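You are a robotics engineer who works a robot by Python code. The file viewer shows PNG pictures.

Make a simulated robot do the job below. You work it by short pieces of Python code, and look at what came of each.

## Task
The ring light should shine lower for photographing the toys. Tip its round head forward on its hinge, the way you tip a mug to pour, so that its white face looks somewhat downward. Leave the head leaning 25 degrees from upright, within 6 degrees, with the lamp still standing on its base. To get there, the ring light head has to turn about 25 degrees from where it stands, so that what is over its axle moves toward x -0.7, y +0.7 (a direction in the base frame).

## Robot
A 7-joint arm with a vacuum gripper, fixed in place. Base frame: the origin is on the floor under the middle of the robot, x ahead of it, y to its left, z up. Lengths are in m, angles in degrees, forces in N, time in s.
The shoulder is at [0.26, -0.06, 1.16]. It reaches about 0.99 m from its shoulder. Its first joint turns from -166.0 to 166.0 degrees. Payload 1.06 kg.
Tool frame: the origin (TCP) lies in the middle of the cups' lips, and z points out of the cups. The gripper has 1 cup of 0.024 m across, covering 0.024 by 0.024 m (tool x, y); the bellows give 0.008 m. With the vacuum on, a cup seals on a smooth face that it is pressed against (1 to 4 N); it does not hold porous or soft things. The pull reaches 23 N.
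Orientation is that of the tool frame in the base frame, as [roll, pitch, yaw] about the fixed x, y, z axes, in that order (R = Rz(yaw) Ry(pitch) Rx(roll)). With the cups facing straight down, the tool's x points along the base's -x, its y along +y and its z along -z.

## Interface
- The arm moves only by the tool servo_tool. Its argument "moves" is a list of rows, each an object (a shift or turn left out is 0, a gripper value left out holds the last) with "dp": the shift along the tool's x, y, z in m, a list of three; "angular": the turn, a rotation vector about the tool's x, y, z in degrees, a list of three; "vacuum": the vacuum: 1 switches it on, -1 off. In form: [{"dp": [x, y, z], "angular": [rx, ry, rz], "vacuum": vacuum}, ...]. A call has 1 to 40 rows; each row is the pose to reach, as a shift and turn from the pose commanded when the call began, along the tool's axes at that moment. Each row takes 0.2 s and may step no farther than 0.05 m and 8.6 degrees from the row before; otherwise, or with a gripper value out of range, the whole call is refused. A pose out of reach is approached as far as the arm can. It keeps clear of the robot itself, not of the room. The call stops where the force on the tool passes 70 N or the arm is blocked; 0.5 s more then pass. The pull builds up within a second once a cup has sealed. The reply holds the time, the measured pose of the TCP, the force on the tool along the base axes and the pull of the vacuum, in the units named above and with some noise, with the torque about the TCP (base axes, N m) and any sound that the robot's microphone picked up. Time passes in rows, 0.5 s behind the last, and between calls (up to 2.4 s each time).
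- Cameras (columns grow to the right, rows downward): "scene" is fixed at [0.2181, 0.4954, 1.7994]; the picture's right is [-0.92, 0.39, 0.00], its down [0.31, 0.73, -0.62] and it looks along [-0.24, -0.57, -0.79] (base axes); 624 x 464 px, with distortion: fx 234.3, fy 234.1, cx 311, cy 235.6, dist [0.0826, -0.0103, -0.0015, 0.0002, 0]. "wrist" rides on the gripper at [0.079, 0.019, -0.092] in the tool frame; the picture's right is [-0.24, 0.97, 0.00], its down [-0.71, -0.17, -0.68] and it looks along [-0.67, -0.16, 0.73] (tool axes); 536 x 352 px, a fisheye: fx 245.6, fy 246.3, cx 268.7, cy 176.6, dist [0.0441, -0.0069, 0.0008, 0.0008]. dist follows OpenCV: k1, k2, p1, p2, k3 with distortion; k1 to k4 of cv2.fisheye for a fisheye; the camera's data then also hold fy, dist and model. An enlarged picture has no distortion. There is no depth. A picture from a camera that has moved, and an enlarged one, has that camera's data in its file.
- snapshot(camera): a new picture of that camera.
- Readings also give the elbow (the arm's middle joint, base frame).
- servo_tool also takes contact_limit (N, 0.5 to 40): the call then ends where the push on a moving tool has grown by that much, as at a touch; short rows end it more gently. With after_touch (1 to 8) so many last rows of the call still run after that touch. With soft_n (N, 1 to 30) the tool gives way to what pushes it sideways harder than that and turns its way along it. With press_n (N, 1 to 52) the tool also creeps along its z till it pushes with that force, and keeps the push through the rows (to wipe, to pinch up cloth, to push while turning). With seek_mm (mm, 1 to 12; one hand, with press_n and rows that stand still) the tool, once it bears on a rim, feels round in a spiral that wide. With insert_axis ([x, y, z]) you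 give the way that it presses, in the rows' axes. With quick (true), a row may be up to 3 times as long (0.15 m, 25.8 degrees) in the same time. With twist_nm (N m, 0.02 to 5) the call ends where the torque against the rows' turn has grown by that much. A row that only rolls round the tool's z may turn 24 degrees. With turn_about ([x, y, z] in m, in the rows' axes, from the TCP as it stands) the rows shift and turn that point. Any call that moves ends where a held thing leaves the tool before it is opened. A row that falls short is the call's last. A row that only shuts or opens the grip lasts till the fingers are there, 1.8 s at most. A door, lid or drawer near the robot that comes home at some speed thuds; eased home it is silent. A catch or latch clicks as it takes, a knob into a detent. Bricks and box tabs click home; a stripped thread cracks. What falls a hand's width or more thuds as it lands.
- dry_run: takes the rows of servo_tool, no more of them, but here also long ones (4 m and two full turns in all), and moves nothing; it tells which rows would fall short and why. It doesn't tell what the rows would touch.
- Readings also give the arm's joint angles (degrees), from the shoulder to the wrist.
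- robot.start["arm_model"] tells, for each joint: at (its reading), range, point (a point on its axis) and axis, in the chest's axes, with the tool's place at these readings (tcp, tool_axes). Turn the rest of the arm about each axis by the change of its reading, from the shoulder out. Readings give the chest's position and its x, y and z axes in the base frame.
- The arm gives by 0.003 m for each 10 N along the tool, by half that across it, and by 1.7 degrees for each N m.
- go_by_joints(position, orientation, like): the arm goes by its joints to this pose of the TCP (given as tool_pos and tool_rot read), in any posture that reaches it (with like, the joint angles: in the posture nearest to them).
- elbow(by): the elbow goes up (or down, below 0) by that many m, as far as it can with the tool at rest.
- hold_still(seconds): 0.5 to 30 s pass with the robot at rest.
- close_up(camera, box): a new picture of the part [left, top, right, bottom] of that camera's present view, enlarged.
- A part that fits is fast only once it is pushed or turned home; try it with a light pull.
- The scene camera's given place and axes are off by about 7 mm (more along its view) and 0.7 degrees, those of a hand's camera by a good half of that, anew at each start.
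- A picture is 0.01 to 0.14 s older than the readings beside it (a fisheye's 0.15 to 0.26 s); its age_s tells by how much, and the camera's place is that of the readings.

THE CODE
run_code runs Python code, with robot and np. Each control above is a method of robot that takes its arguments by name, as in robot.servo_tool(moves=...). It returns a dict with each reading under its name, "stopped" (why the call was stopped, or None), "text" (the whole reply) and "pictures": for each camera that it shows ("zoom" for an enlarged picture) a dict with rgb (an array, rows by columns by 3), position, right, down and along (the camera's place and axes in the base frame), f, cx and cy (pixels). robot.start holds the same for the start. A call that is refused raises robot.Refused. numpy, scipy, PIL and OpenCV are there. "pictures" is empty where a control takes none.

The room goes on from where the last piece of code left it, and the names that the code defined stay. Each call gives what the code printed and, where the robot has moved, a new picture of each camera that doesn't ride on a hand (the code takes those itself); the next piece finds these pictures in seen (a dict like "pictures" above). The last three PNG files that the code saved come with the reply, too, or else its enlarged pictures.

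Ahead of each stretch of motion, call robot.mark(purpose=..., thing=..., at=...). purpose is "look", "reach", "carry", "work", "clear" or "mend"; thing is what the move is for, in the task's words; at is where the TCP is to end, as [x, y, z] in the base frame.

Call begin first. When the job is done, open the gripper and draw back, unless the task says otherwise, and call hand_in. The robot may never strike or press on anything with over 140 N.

Request:
begin()

```text
The code runs in /workdir/runs/start0.
t: 0.0
tool_pos: [-0.0085, -0.398, 1.3141]
tool_rot: [-180.0, -0.1, -180.0]
force: [-0.2, -0.6, -0.3]
torque: [-0.02, 0.0, 0.02]
pull: 0.0
joint angles: [117.4, 3.1, -2.2, 102.2, 0.1, 74.7, -119.7]
elbow: [0.2292, -0.113, 1.5709]
chest position: [0.2595, -0.0006, 1.1595]
chest axes: [[1.0, 0.0, -0.0006], [0.0, 1.0, 0.0007], [0.0006, -0.0007, 1.0]]
at 0 s; pictures: scene
```

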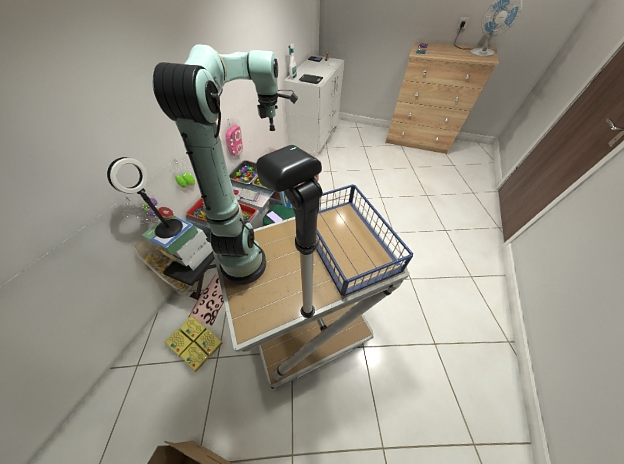

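```python
from PIL import Image
import json
print({k:v for k,v in robot.start.items() if k not in('pictures','text')})
def save(p,name,s=1):
    im=Image.fromarray(p['rgb'].astype(np.uint8))
    if s!=1: im=im.resize((int(im.width*s),int(im.height*s)),Image.LANCZOS)
    im.save(name)
def info(p): print({k:(v if k!='rgb' else v.shape) for k,v in p.items()})
s0=robot.start['pictures']['scene']; info(s0)
z1=robot.close_up(camera='scene',box=[90,140,230,280])['pictures']['zoom']; info(z1); save(z1,'z1.png')
z2=robot.close_up(camera='scene',box=[95,145,175,225])['pictures']['zoom']; info(z2); save(z2,'z2.png')
w0=robot.snapshot(camera='wrist')['pictures']['wrist']; info(w0); save(w0,'w0.png',2)
```

```text
{'stopped': None, 't': 0.0, 'tool_pos': [-0.0085, -0.398, 1.3141], 'tool_rot': [-180.0, -0.1, -180.0], 'force': [-0.2, -0.6, -0.3], 'torque': [-0.02, 0.0, 0.02], 'pull': 0.0, 'joint angles': [117.4, 3.1, -2.2, 102.2, 0.1, 74.7, -119.7], 'elbow': [0.2292, -0.113, 1.5709], 'chest position': [0.2595, -0.0006, 1.1595], 'chest axes': [[1.0, 0.0, -0.0006], [0.0, 1.0, 0.0007], [0.0006, -0.0007, 1.0]], 'arm_model': {'at': [117.4, 3.13, -2.24, 102.15, 0.13, 74.73, -119.68], 'range': [[-164.0, 164.0], [-84.0, 118.0], [-147.0, 147.0], [2.0, 147.0], [-164.0, 164.0], [-115.0, 115.0], [-172.0, 172.0]], 'point': [[-0.0006, -0.0593, -0.1495], [-0.0007, -0.0592, 0.0005], [-0.0039, -0.0651, 0.1244], [-0.0308, -0.1132, 0.4112], [-0.0919, -0.2206, 0.4184], [-0.2701, -0.3959, 0.3528], [-0.2701, -0.3959, 0.2828]], 'axis': [[0.0006, -0.0007, -1.0], [0.8878, -0.4602, 0.0008], [-0.0257, -0.0477, 0.9985], [0.8691, -0.4946, -0.0013], [-0.4775, -0.8383, -0.2631], [0.8688, -0.4951, 0.0008], [0.0006, -0.0007, -1.0]], 'slides': [False, False, False, False, False, False, False], 'tcp': [-0.27, -0.396, 0.1548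], 'tool_axes': [[-1.0, 0.0, -0.0006], [0.0, 1.0, -0.0007], [0.0006, -0.0007, -1.0]]}}
{'position': array([0.2181, 0.4954, 1.7994]), 'right': array([-0.9211,  0.3893,  0.    ]), 'down': array([ 0.3065,  0.7251, -0.6167]), 'along': array([-0.2401, -0.568 , -0.7872]), 'f': 234.3, 'cx': 311.0, 'cy': 235.6, 'fy': 234.1, 'dist': array([ 0.0826, -0.0103, -0.0015,  0.0002,  0.    ]), 'model': 'radial', 'age_s': 0.027, 'rgb': (464, 624, 3)}
{'position': array([0.2181, 0.4954, 1.7994]), 'right': array([-0.9211,  0.3893,  0.    ]), 'down': array([ 0.3065,  0.7251, -0.6167]), 'along': array([-0.2401, -0.568 , -0.7872]), 'f': 781.8, 'cx': 791.9, 'cy': 311.7, 'age_s': 0.027, 'rgb': (458, 624, 3)}
{'position': array([0.2181, 0.4954, 1.7994]), 'right': array([-0.9211,  0.3893,  0.    ]), 'down': array([ 0.3065,  0.7251, -0.6167]), 'along': array([-0.2401, -0.568 , -0.7872]), 'f': 1384.5, 'cx': 1303.7, 'cy': 516.3, 'age_s': 0.027, 'rgb': (458, 624, 3)}
{'position': array([-0.086 , -0.3785,  1.4053]), 'right': array([2.362e-01, 9.718e-01, 8.000e-04]), 'down': array([ 0.7074, -0.1724,  0.6854]), 'along': array([ 0.6662, -0.1613, -0.7281]), 'f': 245.6, 'cx': 268.7, 'cy': 176.6, 'fy': 246.3, 'dist': array([ 0.0441, -0.0069,  0.0008,  0.0008]), 'model': 'fisheye', 'age_s': 0.235, 'rgb': (352, 536, 3)}
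at 0 s; pictures: z1.png, z2.png, w0.png
```

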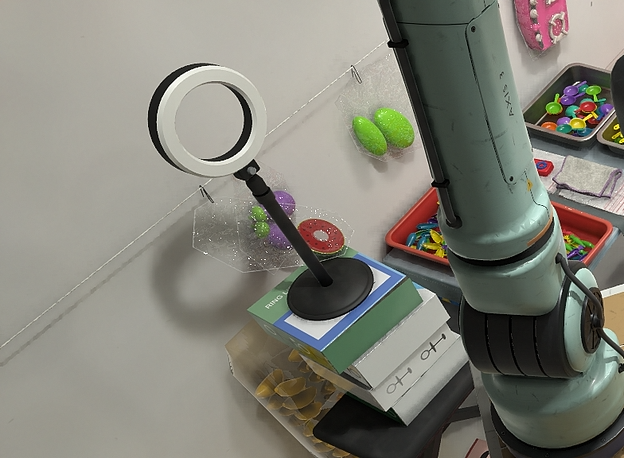

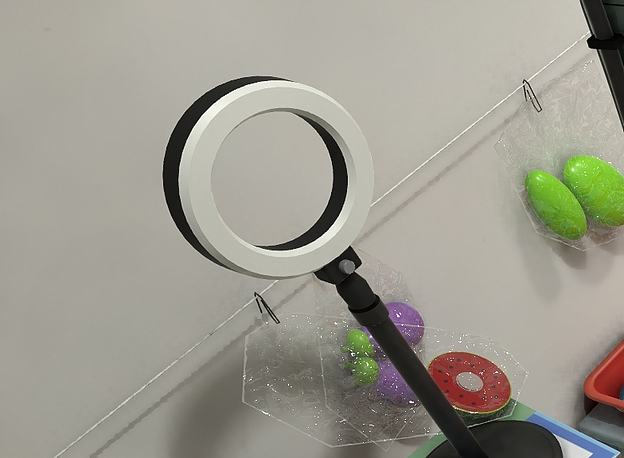

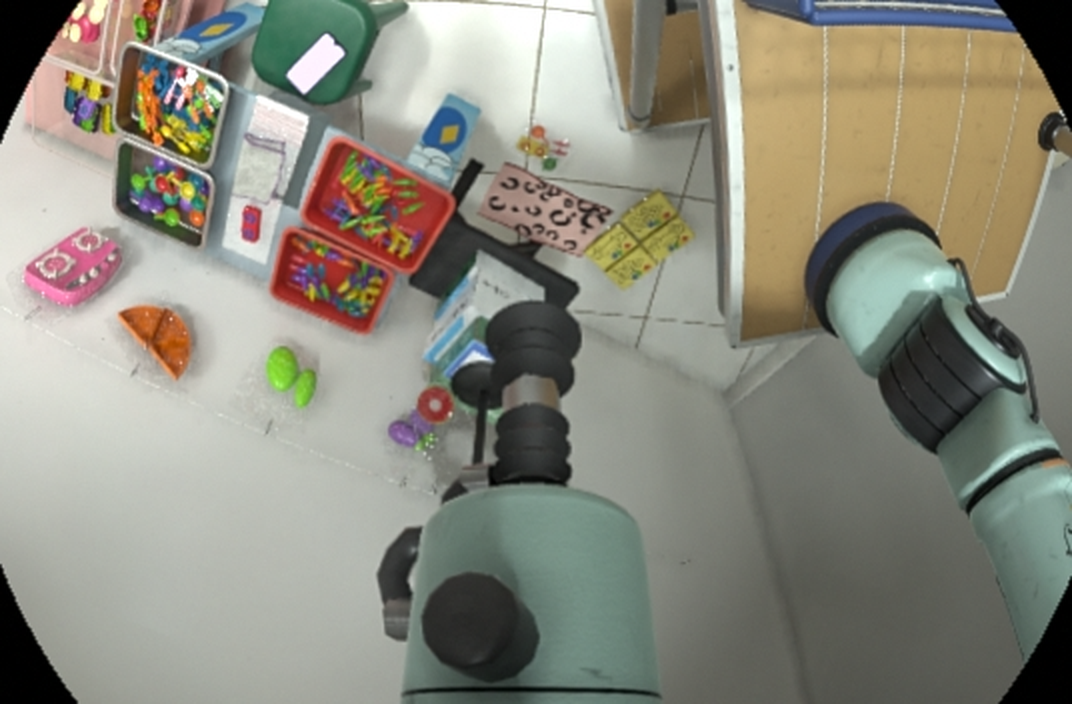

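```python
z3=robot.close_up(camera='wrist',box=[200,165,290,265])['pictures']['zoom']; info(z3); save(z3,'z3.png',2)
z4=robot.close_up(camera='scene',box=[125,175,165,215])['pictures']['zoom']; info(z4); save(z4,'z4.png',2)
z5=robot.close_up(camera='scene',box=[135,200,215,270])['pictures']['zoom']; info(z5); save(z5,'z5.png',2)
```

```text
{'position': array([-0.086 , -0.3785,  1.4053]), 'right': array([2.362e-01, 9.718e-01, 8.000e-04]), 'down': array([ 0.7074, -0.1724,  0.6854]), 'along': array([ 0.6662, -0.1613, -0.7281]), 'f': 1246.8, 'cx': 397.1, 'cy': 59.7, 'age_s': 0.235, 'rgb': (536, 536, 3)}
{'position': array([0.2181, 0.4954, 1.7994]), 'right': array([-0.9211,  0.3893,  0.    ]), 'down': array([ 0.3065,  0.7251, -0.6167]), 'along': array([-0.2401, -0.568 , -0.7872]), 'f': 2755.4, 'cx': 2189.4, 'cy': 688.0, 'age_s': 0.027, 'rgb': (458, 624, 3)}
{'position': array([0.2181, 0.4954, 1.7994]), 'right': array([-0.9211,  0.3893,  0.    ]), 'down': array([ 0.3065,  0.7251, -0.6167]), 'along': array([-0.2401, -0.568 , -0.7872]), 'f': 1556.7, 'cx': 1188.4, 'cy': 232.5, 'age_s': 0.027, 'rgb': (458, 624, 3)}
at 0 s; pictures: z3.png, z4.png, z5.png
```

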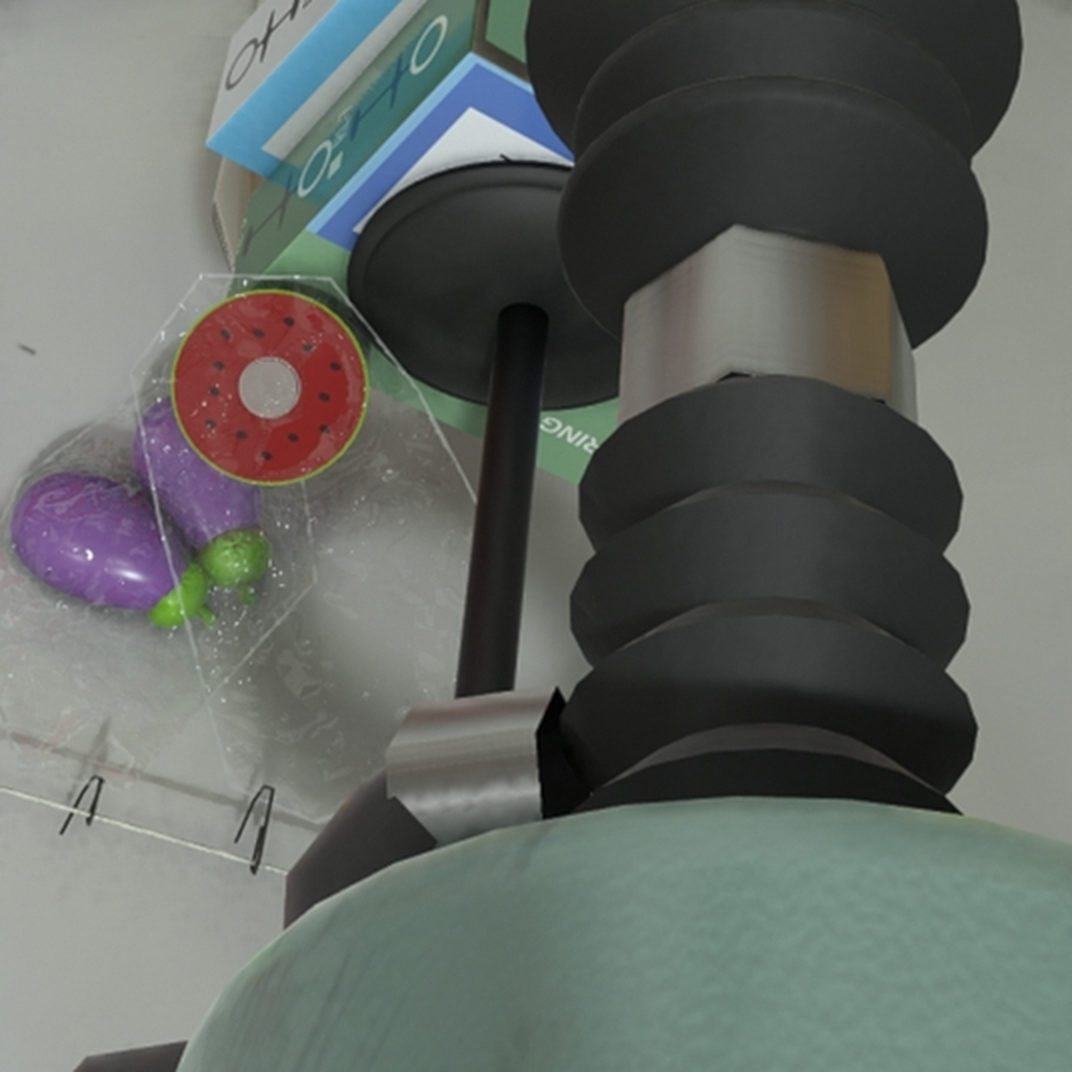

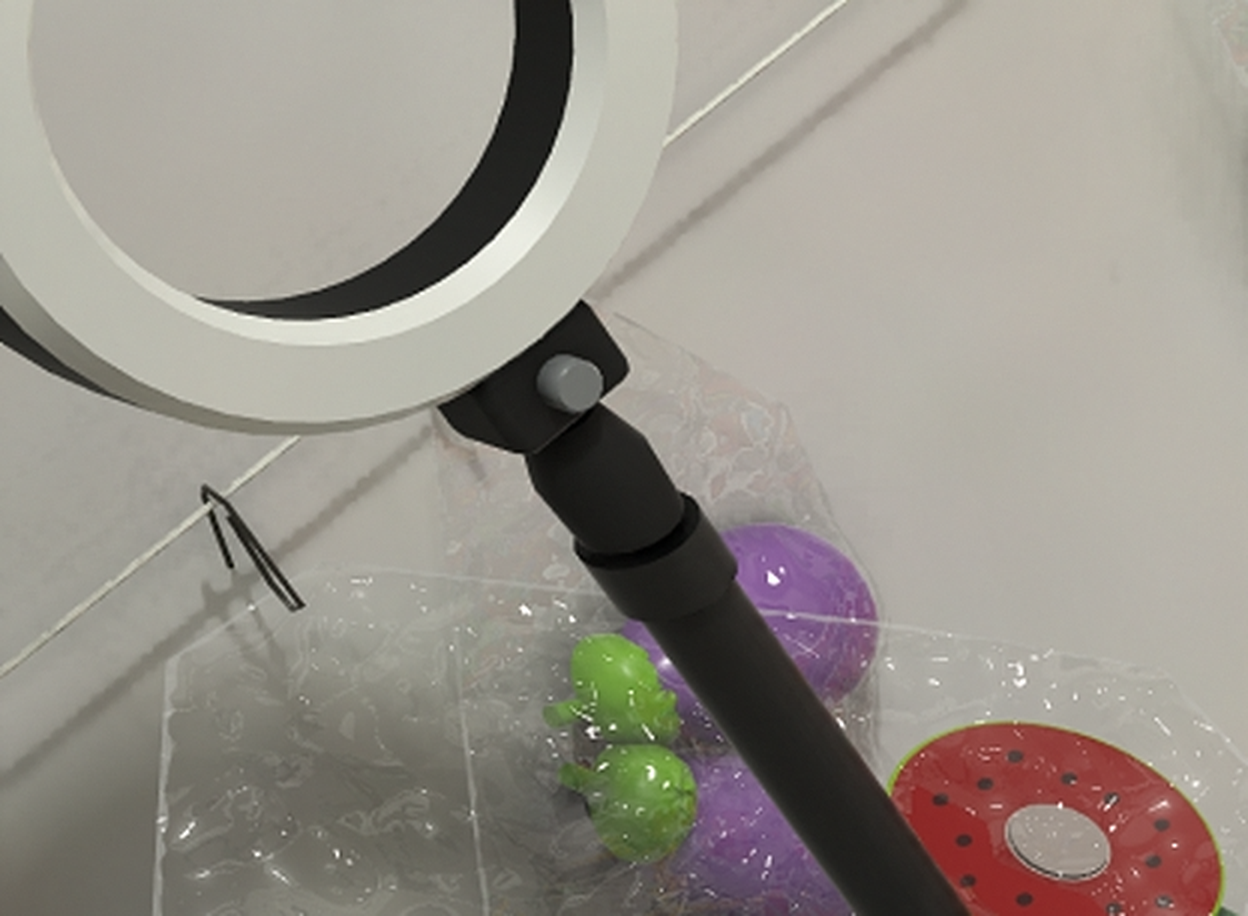

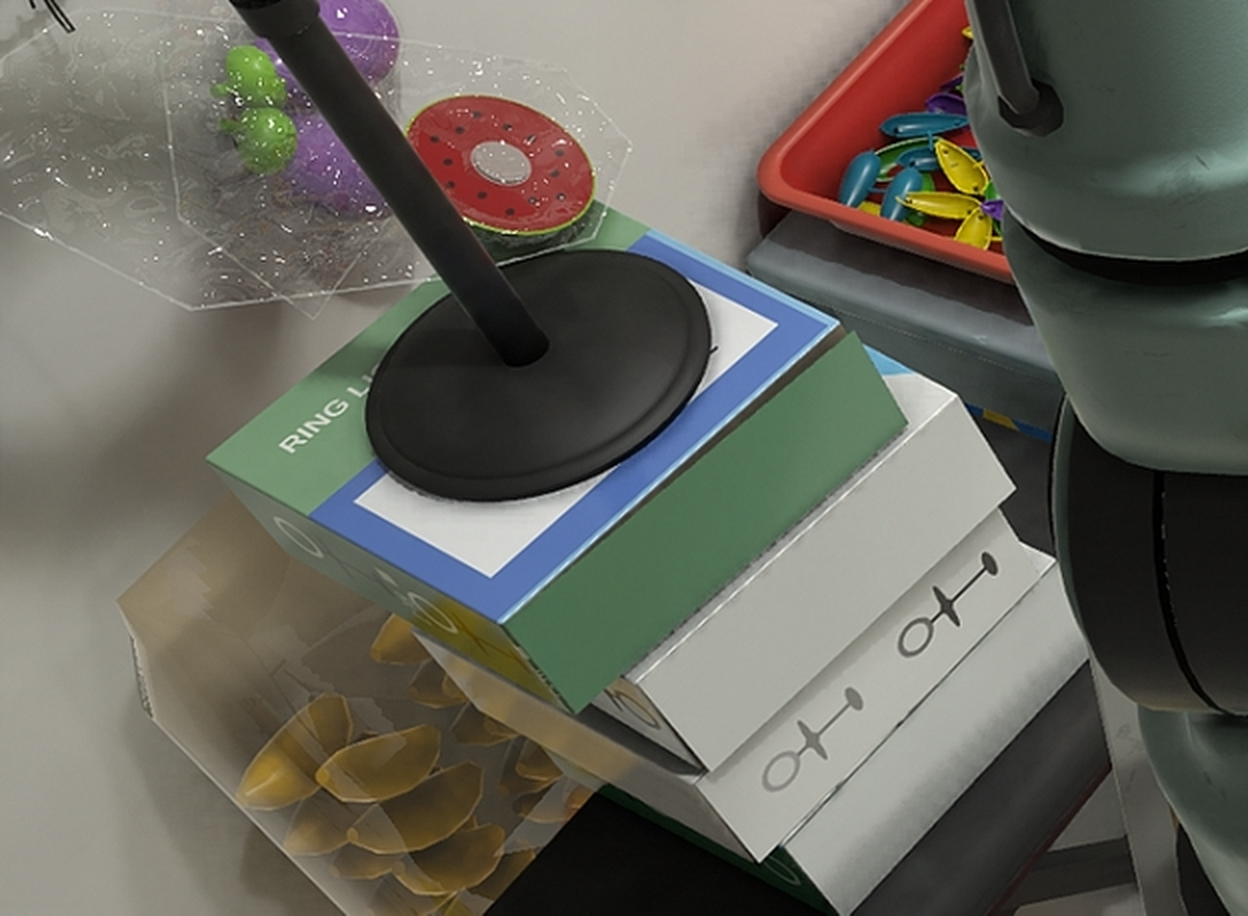

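```python
import cv2
from scipy.optimize import least_squares
from scipy.spatial.transform import Rotation as Rot
np.set_printoptions(precision=4,suppress=True)
def ray(p,u,v,s=1):
    u=(u+.5)/s-.5; v=(v+.5)/s-.5
    if 'dist' in p:
        K=np.array([[p['f'],0,p['cx']],[0,p['fy'],p['cy']],[0,0,1]])
        pt=np.array([[[u,v]]],float)
        x,y=(cv2.fisheye.undistortPoints(pt,K,np.array(p['dist'])) if p['model']=='fisheye' else cv2.undistortPoints(pt,K,np.array(p['dist'])))[0,0]
    else: x=(u-p['cx'])/p['f']; y=(v-p['cy'])/p['f']
    d=p['right']*x+p['down']*y+p['along']; return np.array(p['position']),d/np.linalg.norm(d)
def proj(p,P,s=1):
    P=np.atleast_2d(P)-p['position']; C=np.c_[P@p['right'],P@p['down'],P@p['along']]
    if 'dist' in p:
        K=np.array([[p['f'],0,p['cx']],[0,p['fy'],p['cy']],[0,0,1]])
        uv=(cv2.fisheye.projectPoints(C[None],np.zeros(3),np.zeros(3),K,np.array(p['dist']))[0] if p['model']=='fisheye' else cv2.projectPoints(C,np.zeros(3),np.zeros(3),K,np.array(p['dist']))[0]).reshape(-1,2)
    else: uv=np.c_[p['f']*C[:,0]/C[:,2]+p['cx'],p['f']*C[:,1]/C[:,2]+p['cy']]
    return (uv+.5)*s-.5
def tri(*rs):
    A=sum(np.eye(3)-np.outer(d,d) for o,d in rs); b=sum((np.eye(3)-np.outer(d,d))@o for o,d in rs)
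    P=np.linalg.solve(A,b); return P,[round(float(np.linalg.norm(np.cross(P-o,d))),4) for o,d in rs]
for n,a,b in [('foot',(523,320),(525,345)),('white corner',(472,108),(777,324)),('blue corner',(473,54),(838,321)),('blue back',(308,229),(650,230)),('melon',(269,387),(501,163))]:
    print(n,tri(ray(z3,*a,2),ray(z5,*b,2)))
z6=robot.close_up(camera='scene',box=[100,150,156,204])['pictures']['zoom']; info(z6); save(z6,'z6.png',2)
```

```text
foot (array([ 0.633 , -0.6699,  0.7179]), [0.0057, 0.0057])
white corner (array([ 0.532 , -0.6596,  0.6981]), [0.0059, 0.0059])
blue corner (array([ 0.5054, -0.6502,  0.6982]), [0.0061, 0.0061])
blue back (array([ 0.5833, -0.7483,  0.6947]), [0.0058, 0.0058])
melon (array([ 0.633 , -0.7793,  0.7314]), [0.0053, 0.0053])
{'position': array([0.2181, 0.4954, 1.7994]), 'right': array([-0.9211,  0.3893,  0.    ]), 'down': array([ 0.3065,  0.7251, -0.6167]), 'along': array([-0.2401, -0.568 , -0.7872]), 'f': 2050.4, 'cx': 1837.8, 'cy': 718.4, 'age_s': 0.027, 'rgb': (458, 624, 3)}
at 0 s; pictures: z6.png
```

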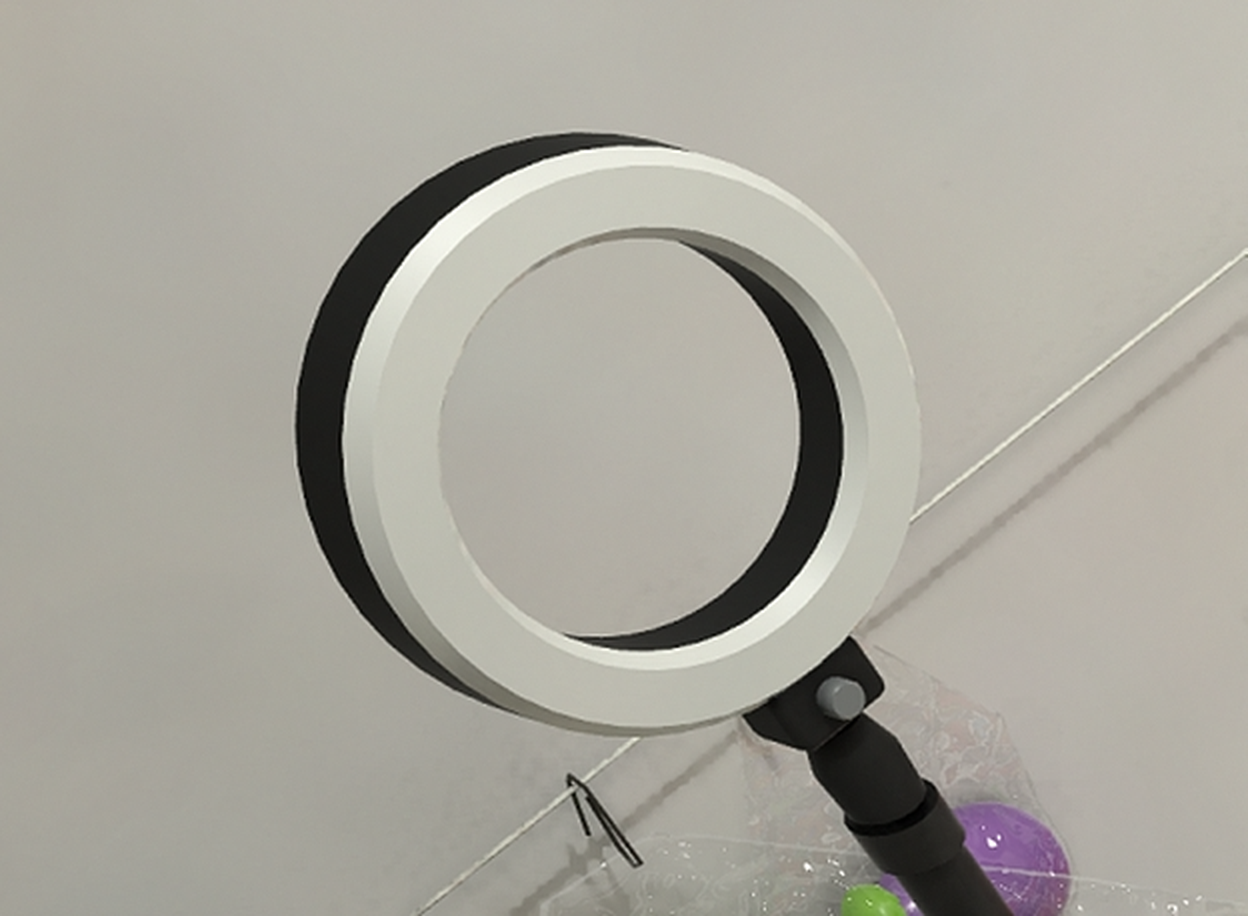

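```python
foot=np.array([0.633,-0.670,0.718])
o,d=ray(z5,525,345,2); footS=o+d*((foot-o)@d); print(footS)
up=(footS,np.array([0,0,1.]))
for n,a in [('collar top',(890,805)),('block bottom',(835,722)),('ring c',(620,437)),('post',(960,900))]:
    print(n,tri(up,ray(z6,*a,2)))
g=cv2.cvtColor(z6['rgb'].astype(np.uint8),cv2.COLOR_RGB2GRAY)
e=cv2.Canny(cv2.GaussianBlur(g,(0,0),0.9),12,28)
Image.fromarray(e).resize((1248,916),Image.NEAREST).save('e.png')
```

```text
[ 0.6359 -0.6727  0.7221]
collar top (array([ 0.6363, -0.6726,  0.9434]), [0.0004, 0.0004])
block bottom (array([ 0.6358, -0.6728,  0.9759]), [0.0002, 0.0002])
ring c (array([ 0.6366, -0.6725,  1.081 ]), [0.0007, 0.0007])
post (array([ 0.6362, -0.6726,  0.9035]), [0.0003, 0.0003])
at 0 s; pictures: e.png
```

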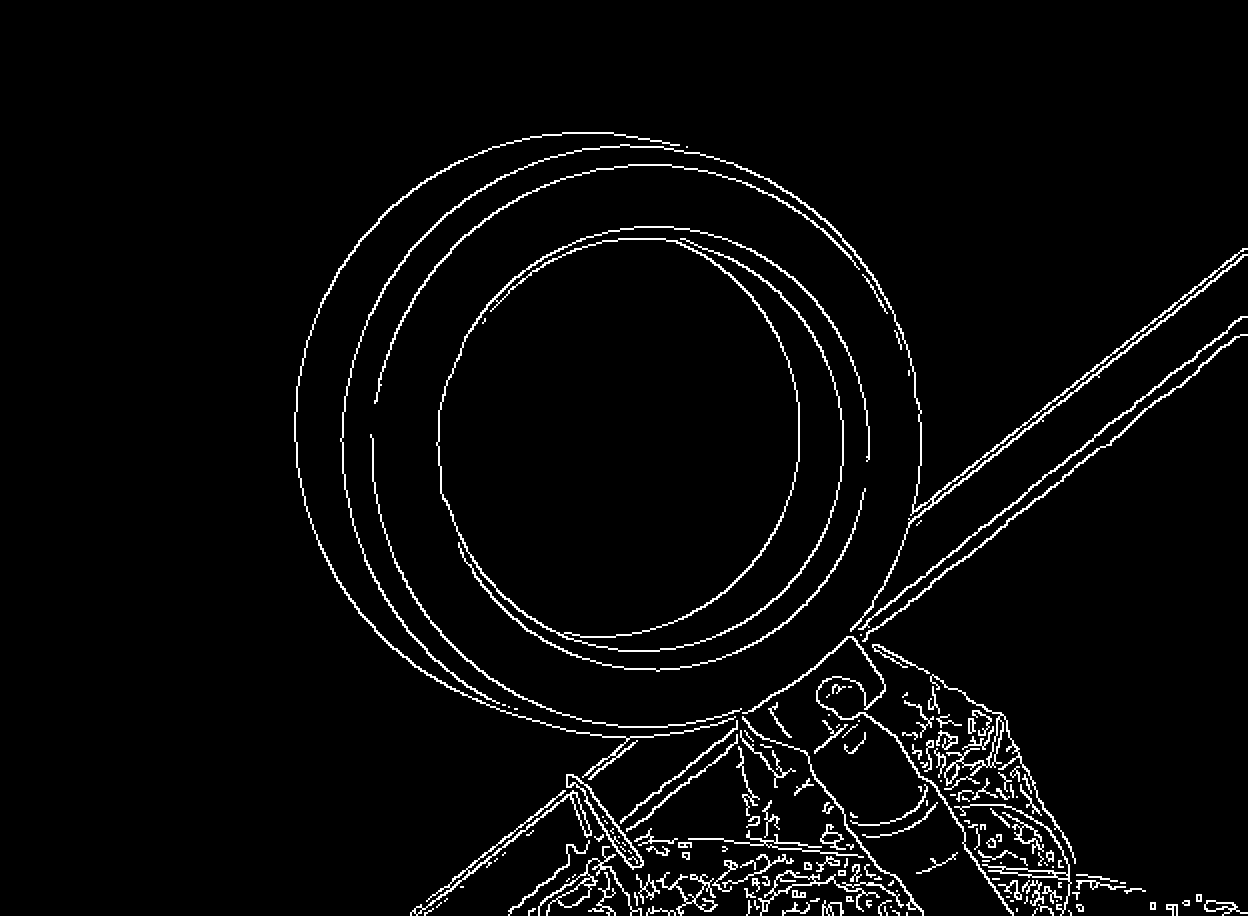

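```python
from scipy.ndimage import map_coordinates, gaussian_filter
def edges(p,lo=12,hi=28,sig=0.9):
    g=cv2.cvtColor(p['rgb'].astype(np.uint8),cv2.COLOR_RGB2GRAY)
    e=cv2.Canny(cv2.GaussianBlur(g,(0,0),sig),lo,hi)
    v,u=np.nonzero(e); gf=g.astype(float)
    gx=gaussian_filter(gf,sig,order=(0,1)); gy=gaussian_filter(gf,sig,order=(1,0)); m=np.hypot(gx,gy)
    nx=gx[v,u]/(m[v,u]+1e-9); ny=gy[v,u]/(m[v,u]+1e-9)
    a=map_coordinates(m,[v-ny,u-nx],order=1); b=m[v,u]; c=map_coordinates(m,[v+ny,u+nx],order=1)
    t=np.clip(0.5*(a-c)/(a-2*b+c-1e-9),-.7,.7)
    return np.c_[u+t*nx,v+t*ny]
def frame(az,tilt):
    az,tilt=np.radians([az,tilt]); f=np.array([np.cos(az),np.sin(az),0]); z=np.array([0,0,1.])
    n=f*np.cos(tilt)-z*np.sin(tilt); u=z*np.cos(tilt)+f*np.sin(tilt); a=np.cross(z,f)
    return n,u,a
def circ(C,az,tilt,r,h,N=720):
    n,u,a=frame(az,tilt); t=np.linspace(0,2*np.pi,N,endpoint=False)
    return C+n*h+r*(np.outer(np.cos(t),u)+np.outer(np.sin(t),a))
from scipy.spatial import cKDTree
def sdist(curve,pts):
    d,i=cKDTree(curve).query(pts); t=np.roll(curve,-1,0)[i]-np.roll(curve,1,0)[i]; t/=np.linalg.norm(t,axis=1)[:,None]
    w=pts-curve[i]; return w[:,0]*t[:,1]-w[:,1]*t[:,0]
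E=edges(z6)
seed={'fo':[(373,460),(440,260),(650,164),(760,188),(640,727),(470,668),(860,275)],
'fi':[(650,227),(868,440),(650,669),(800,610),(500,598),(780,272)],
'mo':[(343,440),(630,145),(400,264),(430,655),(620,737)],
'mi':[(843,440),(640,651),(640,238),(780,292),(800,575)],
'bo':[(296,430),(580,132),(370,228),(380,638)],
'bi':[(799,430),(600,637),(740,283),(750,565)]}
T=cKDTree(E)
pts={k:E[T.query((np.array(v)+.5)/2-.5)[1]] for k,v in seed.items()}
def model(x):
    az,tilt,z,lat,rfo,rfi,ro,ri,hf,hm,rbo,rbi=x
    n,u,a=frame(az,0); C=np.array([footS[0],footS[1],z])+a*lat
    return C,az,tilt,{'fo':(rfo,hf),'fi':(rfi,hf),'mo':(ro,hm),'mi':(ri,hm),'bo':(rbo,-hf),'bi':(rbi,-hf)}
def res(x):
    C,az,tilt,cs=model(x)
    return np.concatenate([sdist(proj(z6,circ(C,az,tilt,*cs[k])),pts[k]) for k in pts])
x=np.array([135,0,1.08,0,.08,.06,.085,.057,.015,.008,.085,.057])
x=least_squares(res,x,x_scale=[1,1]+[.001]*10).x; print(x,np.std(res(x)))
for it in range(3):
    C,az,tilt,cs=model(x)
    D=np.array([cKDTree(proj(z6,circ(C,az,tilt,*cs[k],N=3000))).query(E)[0] for k in cs]); S=np.sort(D,0)
    pts={k:E[(D[i]<1.2)&(S[1]>4)] for i,k in enumerate(cs)}
    x=least_squares(res,x,x_scale=[1,1]+[.001]*10,loss='soft_l1',f_scale=.3).x; print(x,np.std(res(x)))
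xS=x.copy()
def overlay(p,curves,name,s=2):
    im=cv2.resize(p['rgb'].astype(np.uint8),None,fx=s,fy=s,interpolation=cv2.INTER_CUBIC)
    for c in curves:
        for q in proj(p,c,s): cv2.circle(im,(int(round(q[0])),int(round(q[1]))),1,(255,0,0),-1)
    Image.fromarray(im).save(name)
C,az,tilt,cs=model(x); overlay(z6,[circ(C,az,tilt,*cs[k],N=90) for k in cs],'o.png')
```

```text
[135.7994   0.0491   1.0777   0.0009   0.0772   0.0602   0.0812   0.0567
   0.0107   0.0056   0.0812   0.0567] 0.59198326978831
[135.6206   0.3433   1.0779   0.0008   0.0771   0.0608   0.0812   0.0568
   0.0104   0.0058   0.0811   0.0568] 0.11897977810428459
[135.6224   0.3466   1.0779   0.0008   0.0771   0.0609   0.0812   0.0568
   0.0104   0.0058   0.0811   0.0568] 0.12003401252136145
[135.6224   0.3465   1.0779   0.0008   0.0771   0.0609   0.0812   0.0568
   0.0104   0.0058   0.0811   0.0568] 0.12003383796394958
at 0 s; pictures: o.png
```

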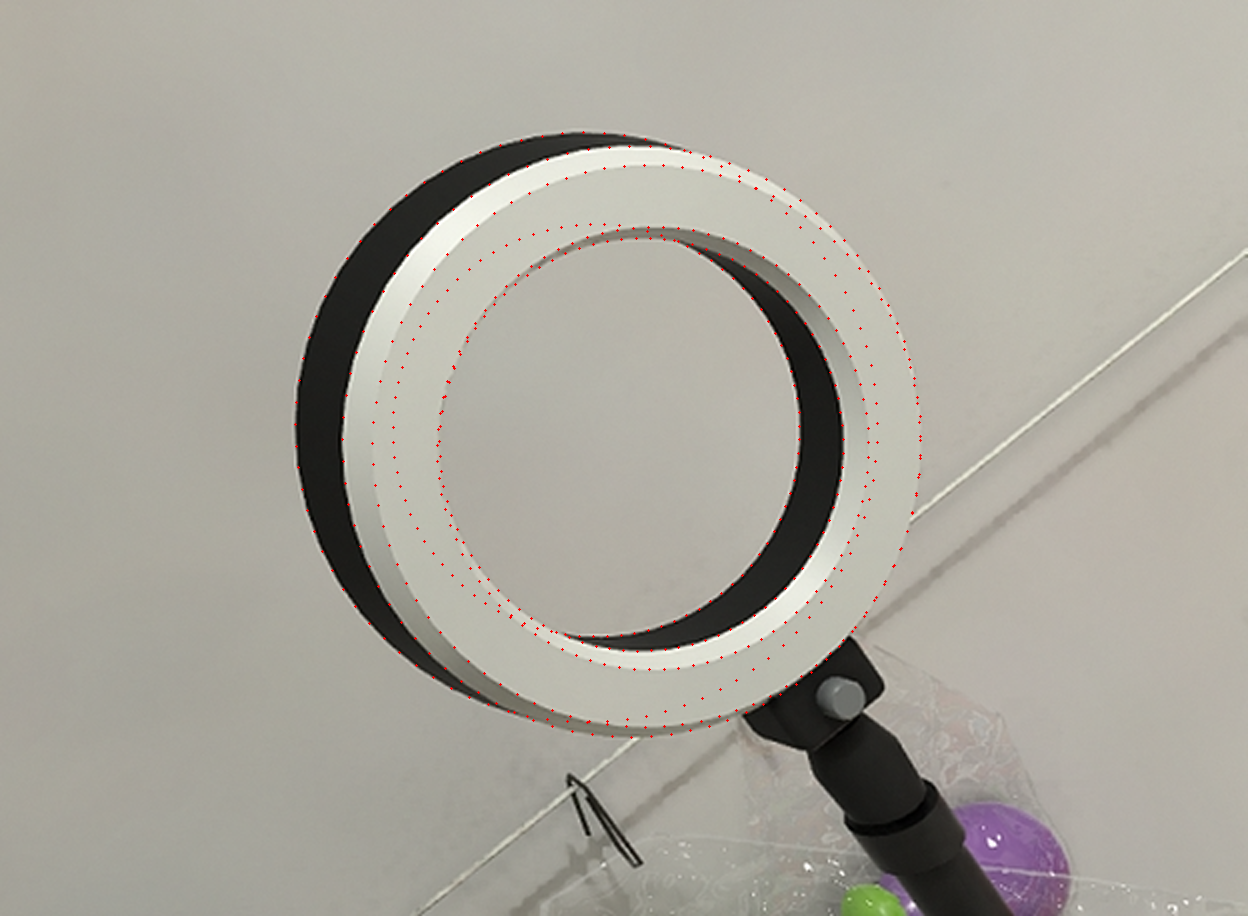

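```python
f,_,ax=frame(135.6,0)
P,e_=tri(ray(z3,268,787,2),ray(z6,570,775,2)); print('clip',P,e_,(P-foot)@f)
P,e_=tri(ray(w0,271,421,2),ray(z2,525,80,1)); print('clip3',P,e_,(P-foot)@f)
def onz(r,z): o,d=r; return o+d*(z-o[2])/d[2]
for q in [(366,415),(711,325),(480,500),(600,250),(620,460)]:
    P=onz(ray(z5,*q,2),0.708); print(P,np.linalg.norm((P-footS)[:2]))
def Rof(r): return Rot.from_euler('xyz',r['tool_rot'],degrees=True)
cmdP=np.array(robot.start['tool_pos']); cmdR=Rof(robot.start)
def rows_for(poses,P0=None,R0=None):
    P0=cmdP if P0 is None else P0; R0=cmdR if R0 is None else R0
    return [{'dp':R0.inv().apply(P-P0).tolist(),'angular':(R0.inv()*R).as_rotvec(degrees=True).tolist()} for P,R in poses]
Rdown=Rot.from_euler('xyz',[180,0,180],degrees=True)
Rg=Rot.from_euler('z',35,degrees=True)*Rdown
top=np.array([0.633,-0.670,1.157]); H=np.array([0.633,-0.670,0.972])
way=np.array([0.53,-0.626,1.235])
poses=[(way,Rg),(top+[0,0,.02],Rg),(top,Rg)]
for th in (8,16,25):
    Q=Rot.from_rotvec(ax*np.radians(th)); poses.append((H+Q.apply(top-H),Q*Rg))
print(poses[-1][0])
print(robot.dry_run(moves=rows_for(poses))['text'])
# predicted wrist view from the way point
def wristcam(P,R):
    R0=Rof(robot.start); P0=np.array(robot.start['tool_pos']); Q=R*R0.inv(); p=dict(w0)
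    p['position']=P+Q.apply(w0['position']-P0)
    for k in('right','down','along'): p[k]=Q.apply(w0[k])
    return p
post=np.linspace(foot,H,30)
overlay(wristcam(way,Rg),[circ(C,az,tilt,*cs[k],N=90) for k in cs]+[post,circ(foot,0,90,.07,0,60)],'o.png')
overlay(wristcam(top,Rg),[circ(C,az,tilt,*cs[k],N=90) for k in cs]+[post,circ(foot,0,90,.07,0,60)],'o2.png')
```

```text
clip [ 0.7622 -0.8187  0.8536] [0.0208, 0.0208] -0.19632135367320921
clip3 [ 0.4967 -1.09    0.8513] [0.0204, 0.0204] -0.1964962860335043
[ 0.7096 -0.6719  0.708 ] 0.07365032139205027
[ 0.5617 -0.6674  0.708 ] 0.07443574351273752
[ 0.6643 -0.6004  0.708 ] 0.07773070513778597
[ 0.6058 -0.7366  0.708 ] 0.07059631671013479
[ 0.6058 -0.6     0.708 ] 0.0786824591156105
[ 0.5771 -0.6153  1.1397]
every row is in reach
at 0 s; pictures: scene, o.png, o2.png
```

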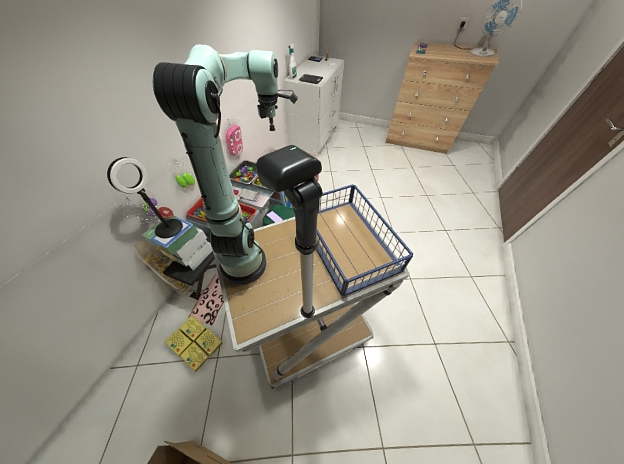

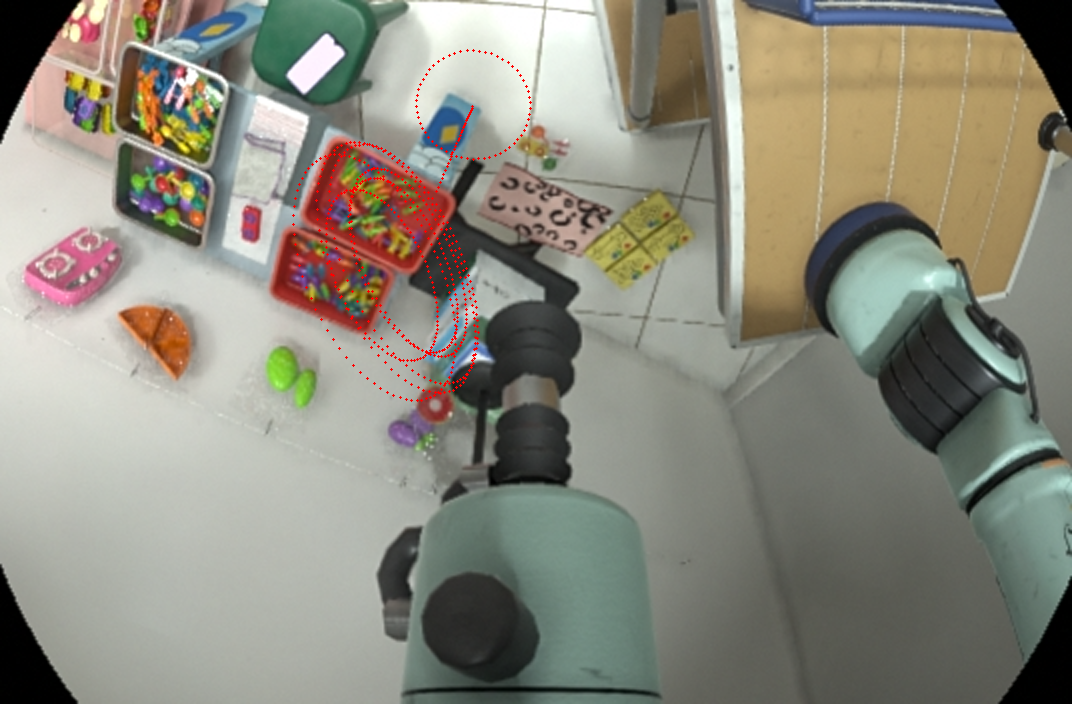

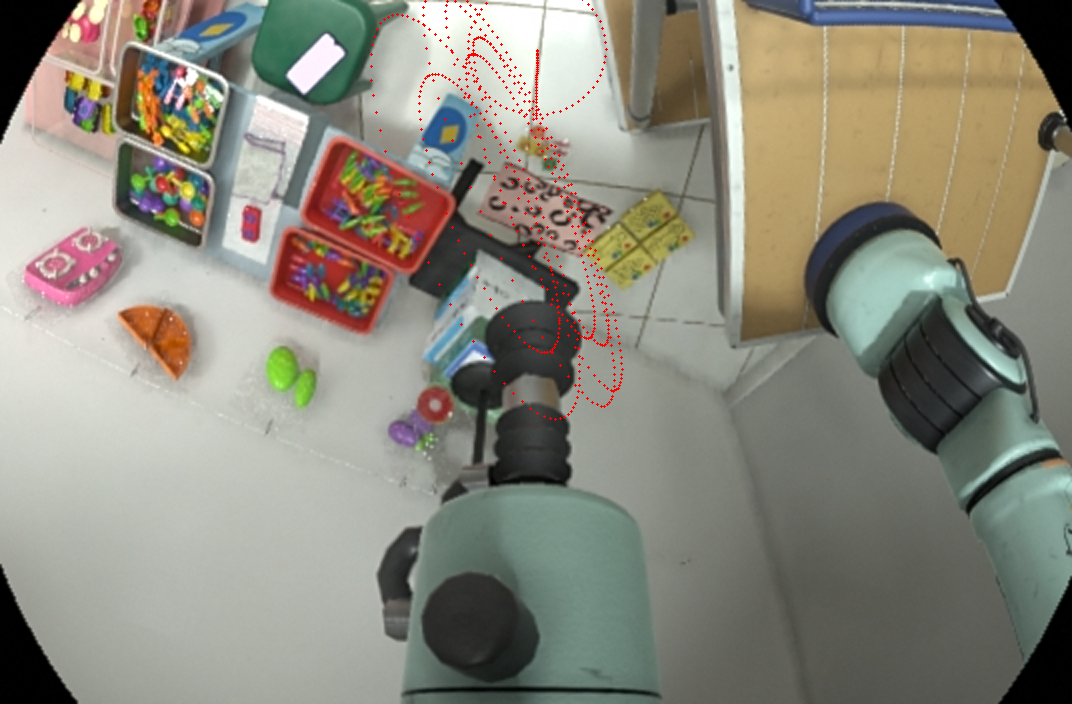

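```python
clear=[]
for n,a,b in [('calyx1',ray(z3,178,597,2),ray(z4,622,690,2)),('calyx2',ray(z3,236,558,2),ray(z4,642,800,2)),('green',ray(w0,283,368,2),ray(z1,395,127))]:
    P,e_=tri(a,b); print(n,P,e_,(P-foot)@f); clear.append(-(P-foot)@f)
assert max(clear)>0.085
def servo(poses,vac=None,**kw):
    global cmdP,cmdR
    rows=rows_for(poses)
    if vac is not None: rows[0]['vacuum']=vac
    r=robot.servo_tool(moves=rows,**kw); print(r['text'])
    if r['stopped'] or kw: cmdP=np.array(r['tool_pos']); cmdR=Rof(r)
    else: cmdP,cmdR=poses[-1]
    return r
def line(P1,R1,n):
    rv=(R1*cmdR.inv()).as_rotvec(); out=[]
    for i in range(1,n+1):
        t=i/n; s=t*t*(3-2*t); out.append((cmdP+(P1-cmdP)*s,Rot.from_rotvec(rv*s)*cmdR))
    return out
robot.mark(purpose='reach',thing='ring light head',at=way.tolist())
r=servo(line(way,Rg,19))
w1=robot.snapshot(camera='wrist')['pictures']['wrist']; info(w1); save(w1,'w1.png',2)
y1=robot.close_up(camera='wrist',box=[120,50,280,210])['pictures']['zoom']; info(y1); save(y1,'y1.png',2)
```

```text
calyx1 [ 0.7291 -0.8563  0.755 ] [0.0042, 0.0042] -0.19901843712084952
calyx2 [ 0.7336 -0.8346  0.7351] [0.0048, 0.0048] -0.18700940894026558
green [ 0.4812 -1.108   0.6931] [0.0076, 0.0076] -0.1979895722571889
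t: 5.0
tool_pos: [0.5296, -0.6251, 1.234]
tool_rot: [-180.0, 0.3, -145.0]
force: [-0.3, 0.0, 0.3]
torque: [0.02, -0.04, -0.03]
pull: 0.1
joint angles: [74.9, 32.7, 26.7, 75.1, -14.3, 75.4, -83.3]
elbow: [0.3417, -0.2995, 1.4893]
joints allow a turn about the tool's z of: [280.0, -120.0]
chest position: [0.2608, -0.0007, 1.1594]
chest axes: [[1.0, 0.0, -0.0009], [0.0, 1.0, 0.0012], [0.0009, -0.0012, 1.0]]
{'position': array([ 0.4544, -0.654 ,  1.3263]), 'right': array([-0.3666,  0.9304,  0.0003]), 'down': array([0.6749, 0.2657, 0.6885]), 'along': array([ 0.6404,  0.2526, -0.7253]), 'f': 245.6, 'cx': 268.7, 'cy': 176.6, 'fy': 246.3, 'dist': array([ 0.0441, -0.0069,  0.0008,  0.0008]), 'model': 'fisheye', 'age_s': 0.245, 'rgb': (352, 536, 3)}
{'position': array([ 0.4544, -0.654 ,  1.3263]), 'right': array([-0.3666,  0.9304,  0.0003]), 'down': array([0.6749, 0.2657, 0.6885]), 'along': array([ 0.6404,  0.2526, -0.7253]), 'f': 672.4, 'cx': 502.1, 'cy': 429.6, 'age_s': 0.245, 'rgb': (536, 536, 3)}
at 5 s; pictures: scene, w1.png, y1.png
```

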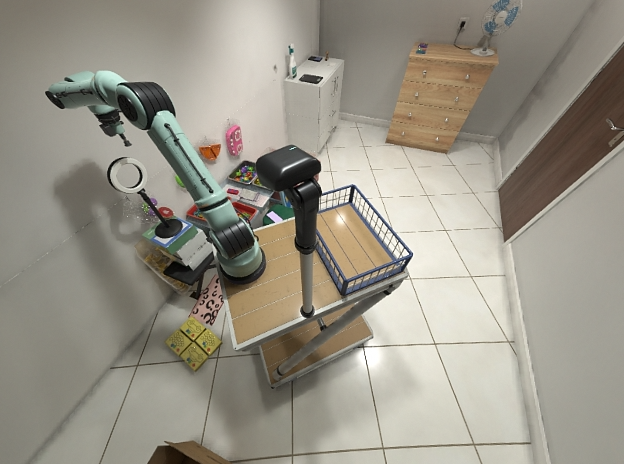

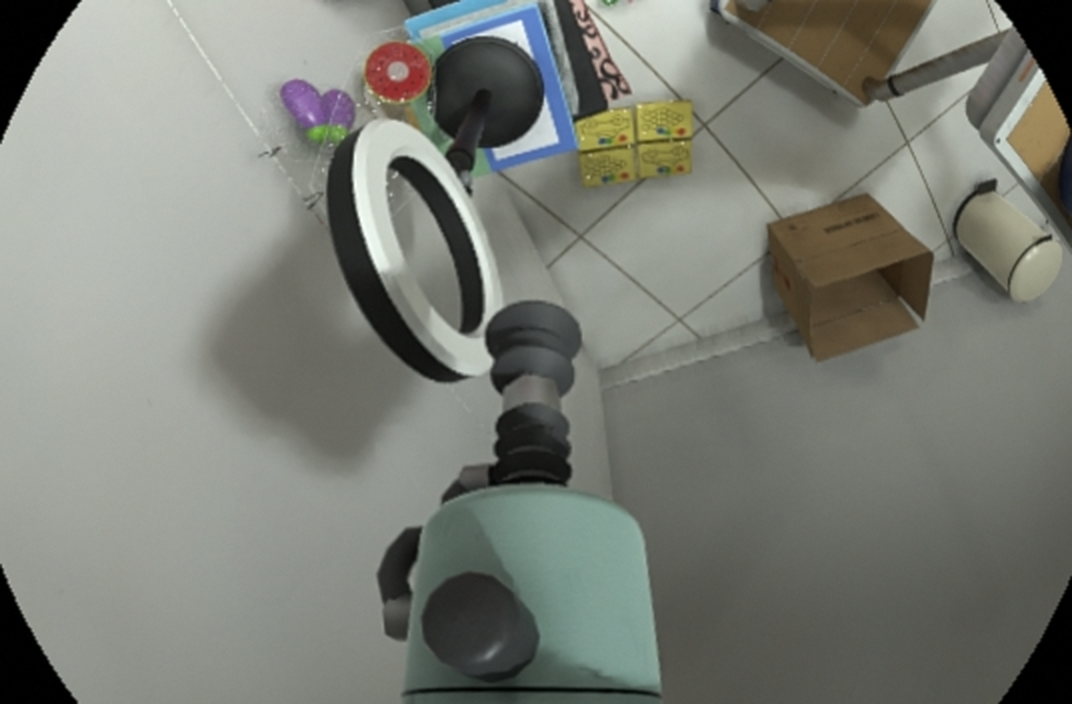

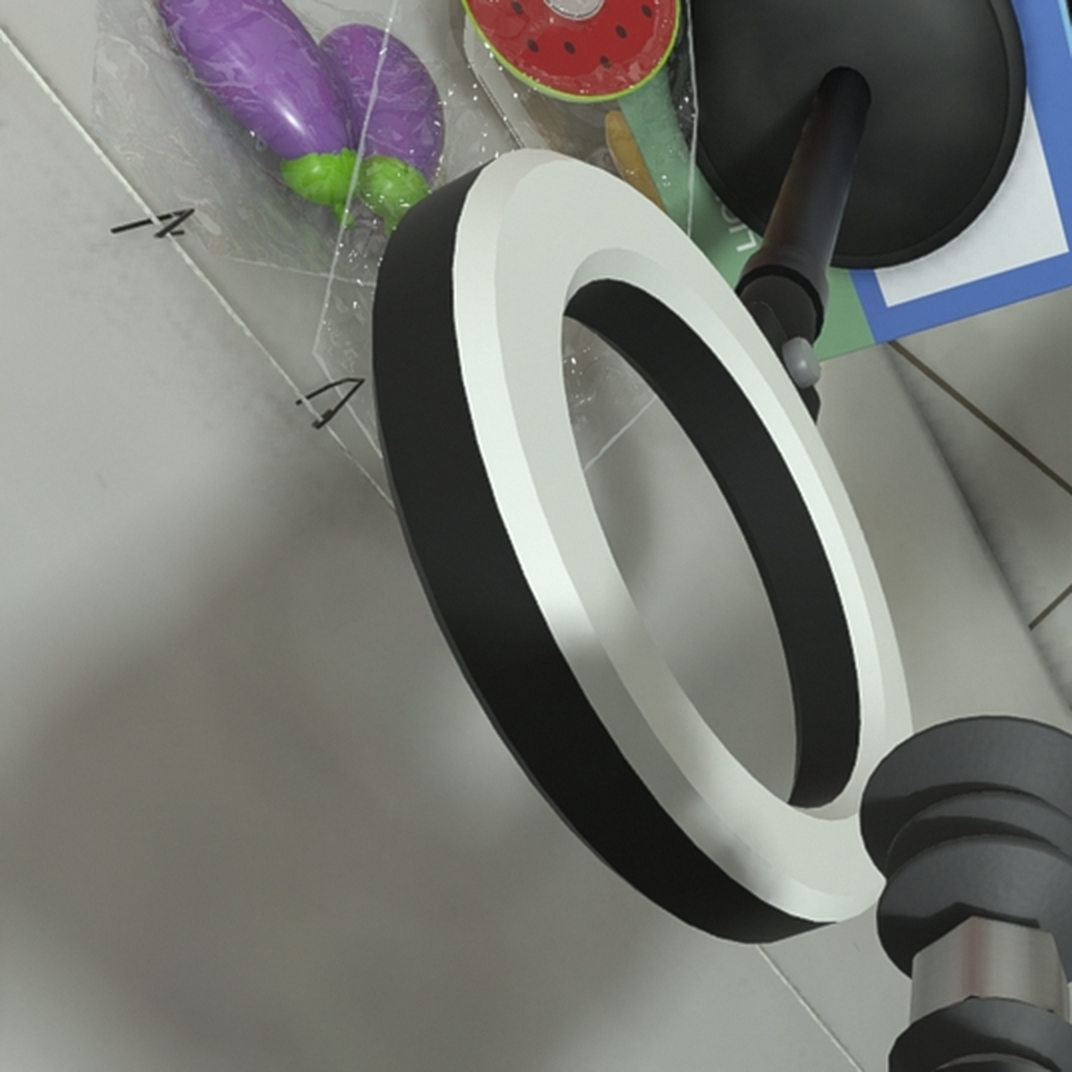

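```python
r1=r
y2=robot.close_up(camera='wrist',box=[170,0,300,110])['pictures']['zoom']; info(y2); save(y2,'y2.png',2)
y3=robot.close_up(camera='wrist',box=[215,140,320,250])['pictures']['zoom']; info(y3)
tc=np.array(r['tool_pos']); Rt=Rof(r)
def toolcirc(P,R,rad,z,N=90):
    t=np.linspace(0,2*np.pi,N,endpoint=False); return P+R.apply(np.c_[rad*np.cos(t),rad*np.sin(t),np.full(N,z)])
overlay(y3,[toolcirc(tc,Rt,.012,0),tc+Rt.apply(np.outer(np.linspace(0,-.07,30),[0,0,1]))],'y3.png')
overlay(y1,[circ(C,az,tilt,*cs[k],N=120) for k in cs],'o.png')
```

```text
{'position': array([ 0.4544, -0.654 ,  1.3263]), 'right': array([-0.3666,  0.9304,  0.0003]), 'down': array([0.6749, 0.2657, 0.6885]), 'along': array([ 0.6404,  0.2526, -0.7253]), 'f': 817.1, 'cx': 412.2, 'cy': 749.1, 'age_s': 0.245, 'rgb': (536, 536, 3)}
{'position': array([ 0.4544, -0.654 ,  1.3263]), 'right': array([-0.3666,  0.9304,  0.0003]), 'down': array([0.6749, 0.2657, 0.6885]), 'along': array([ 0.6404,  0.2526, -0.7253]), 'f': 1159.5, 'cx': 273.7, 'cy': 175.7, 'age_s': 0.245, 'rgb': (536, 536, 3)}
at 5 s; pictures: y2.png, y3.png, o.png
```

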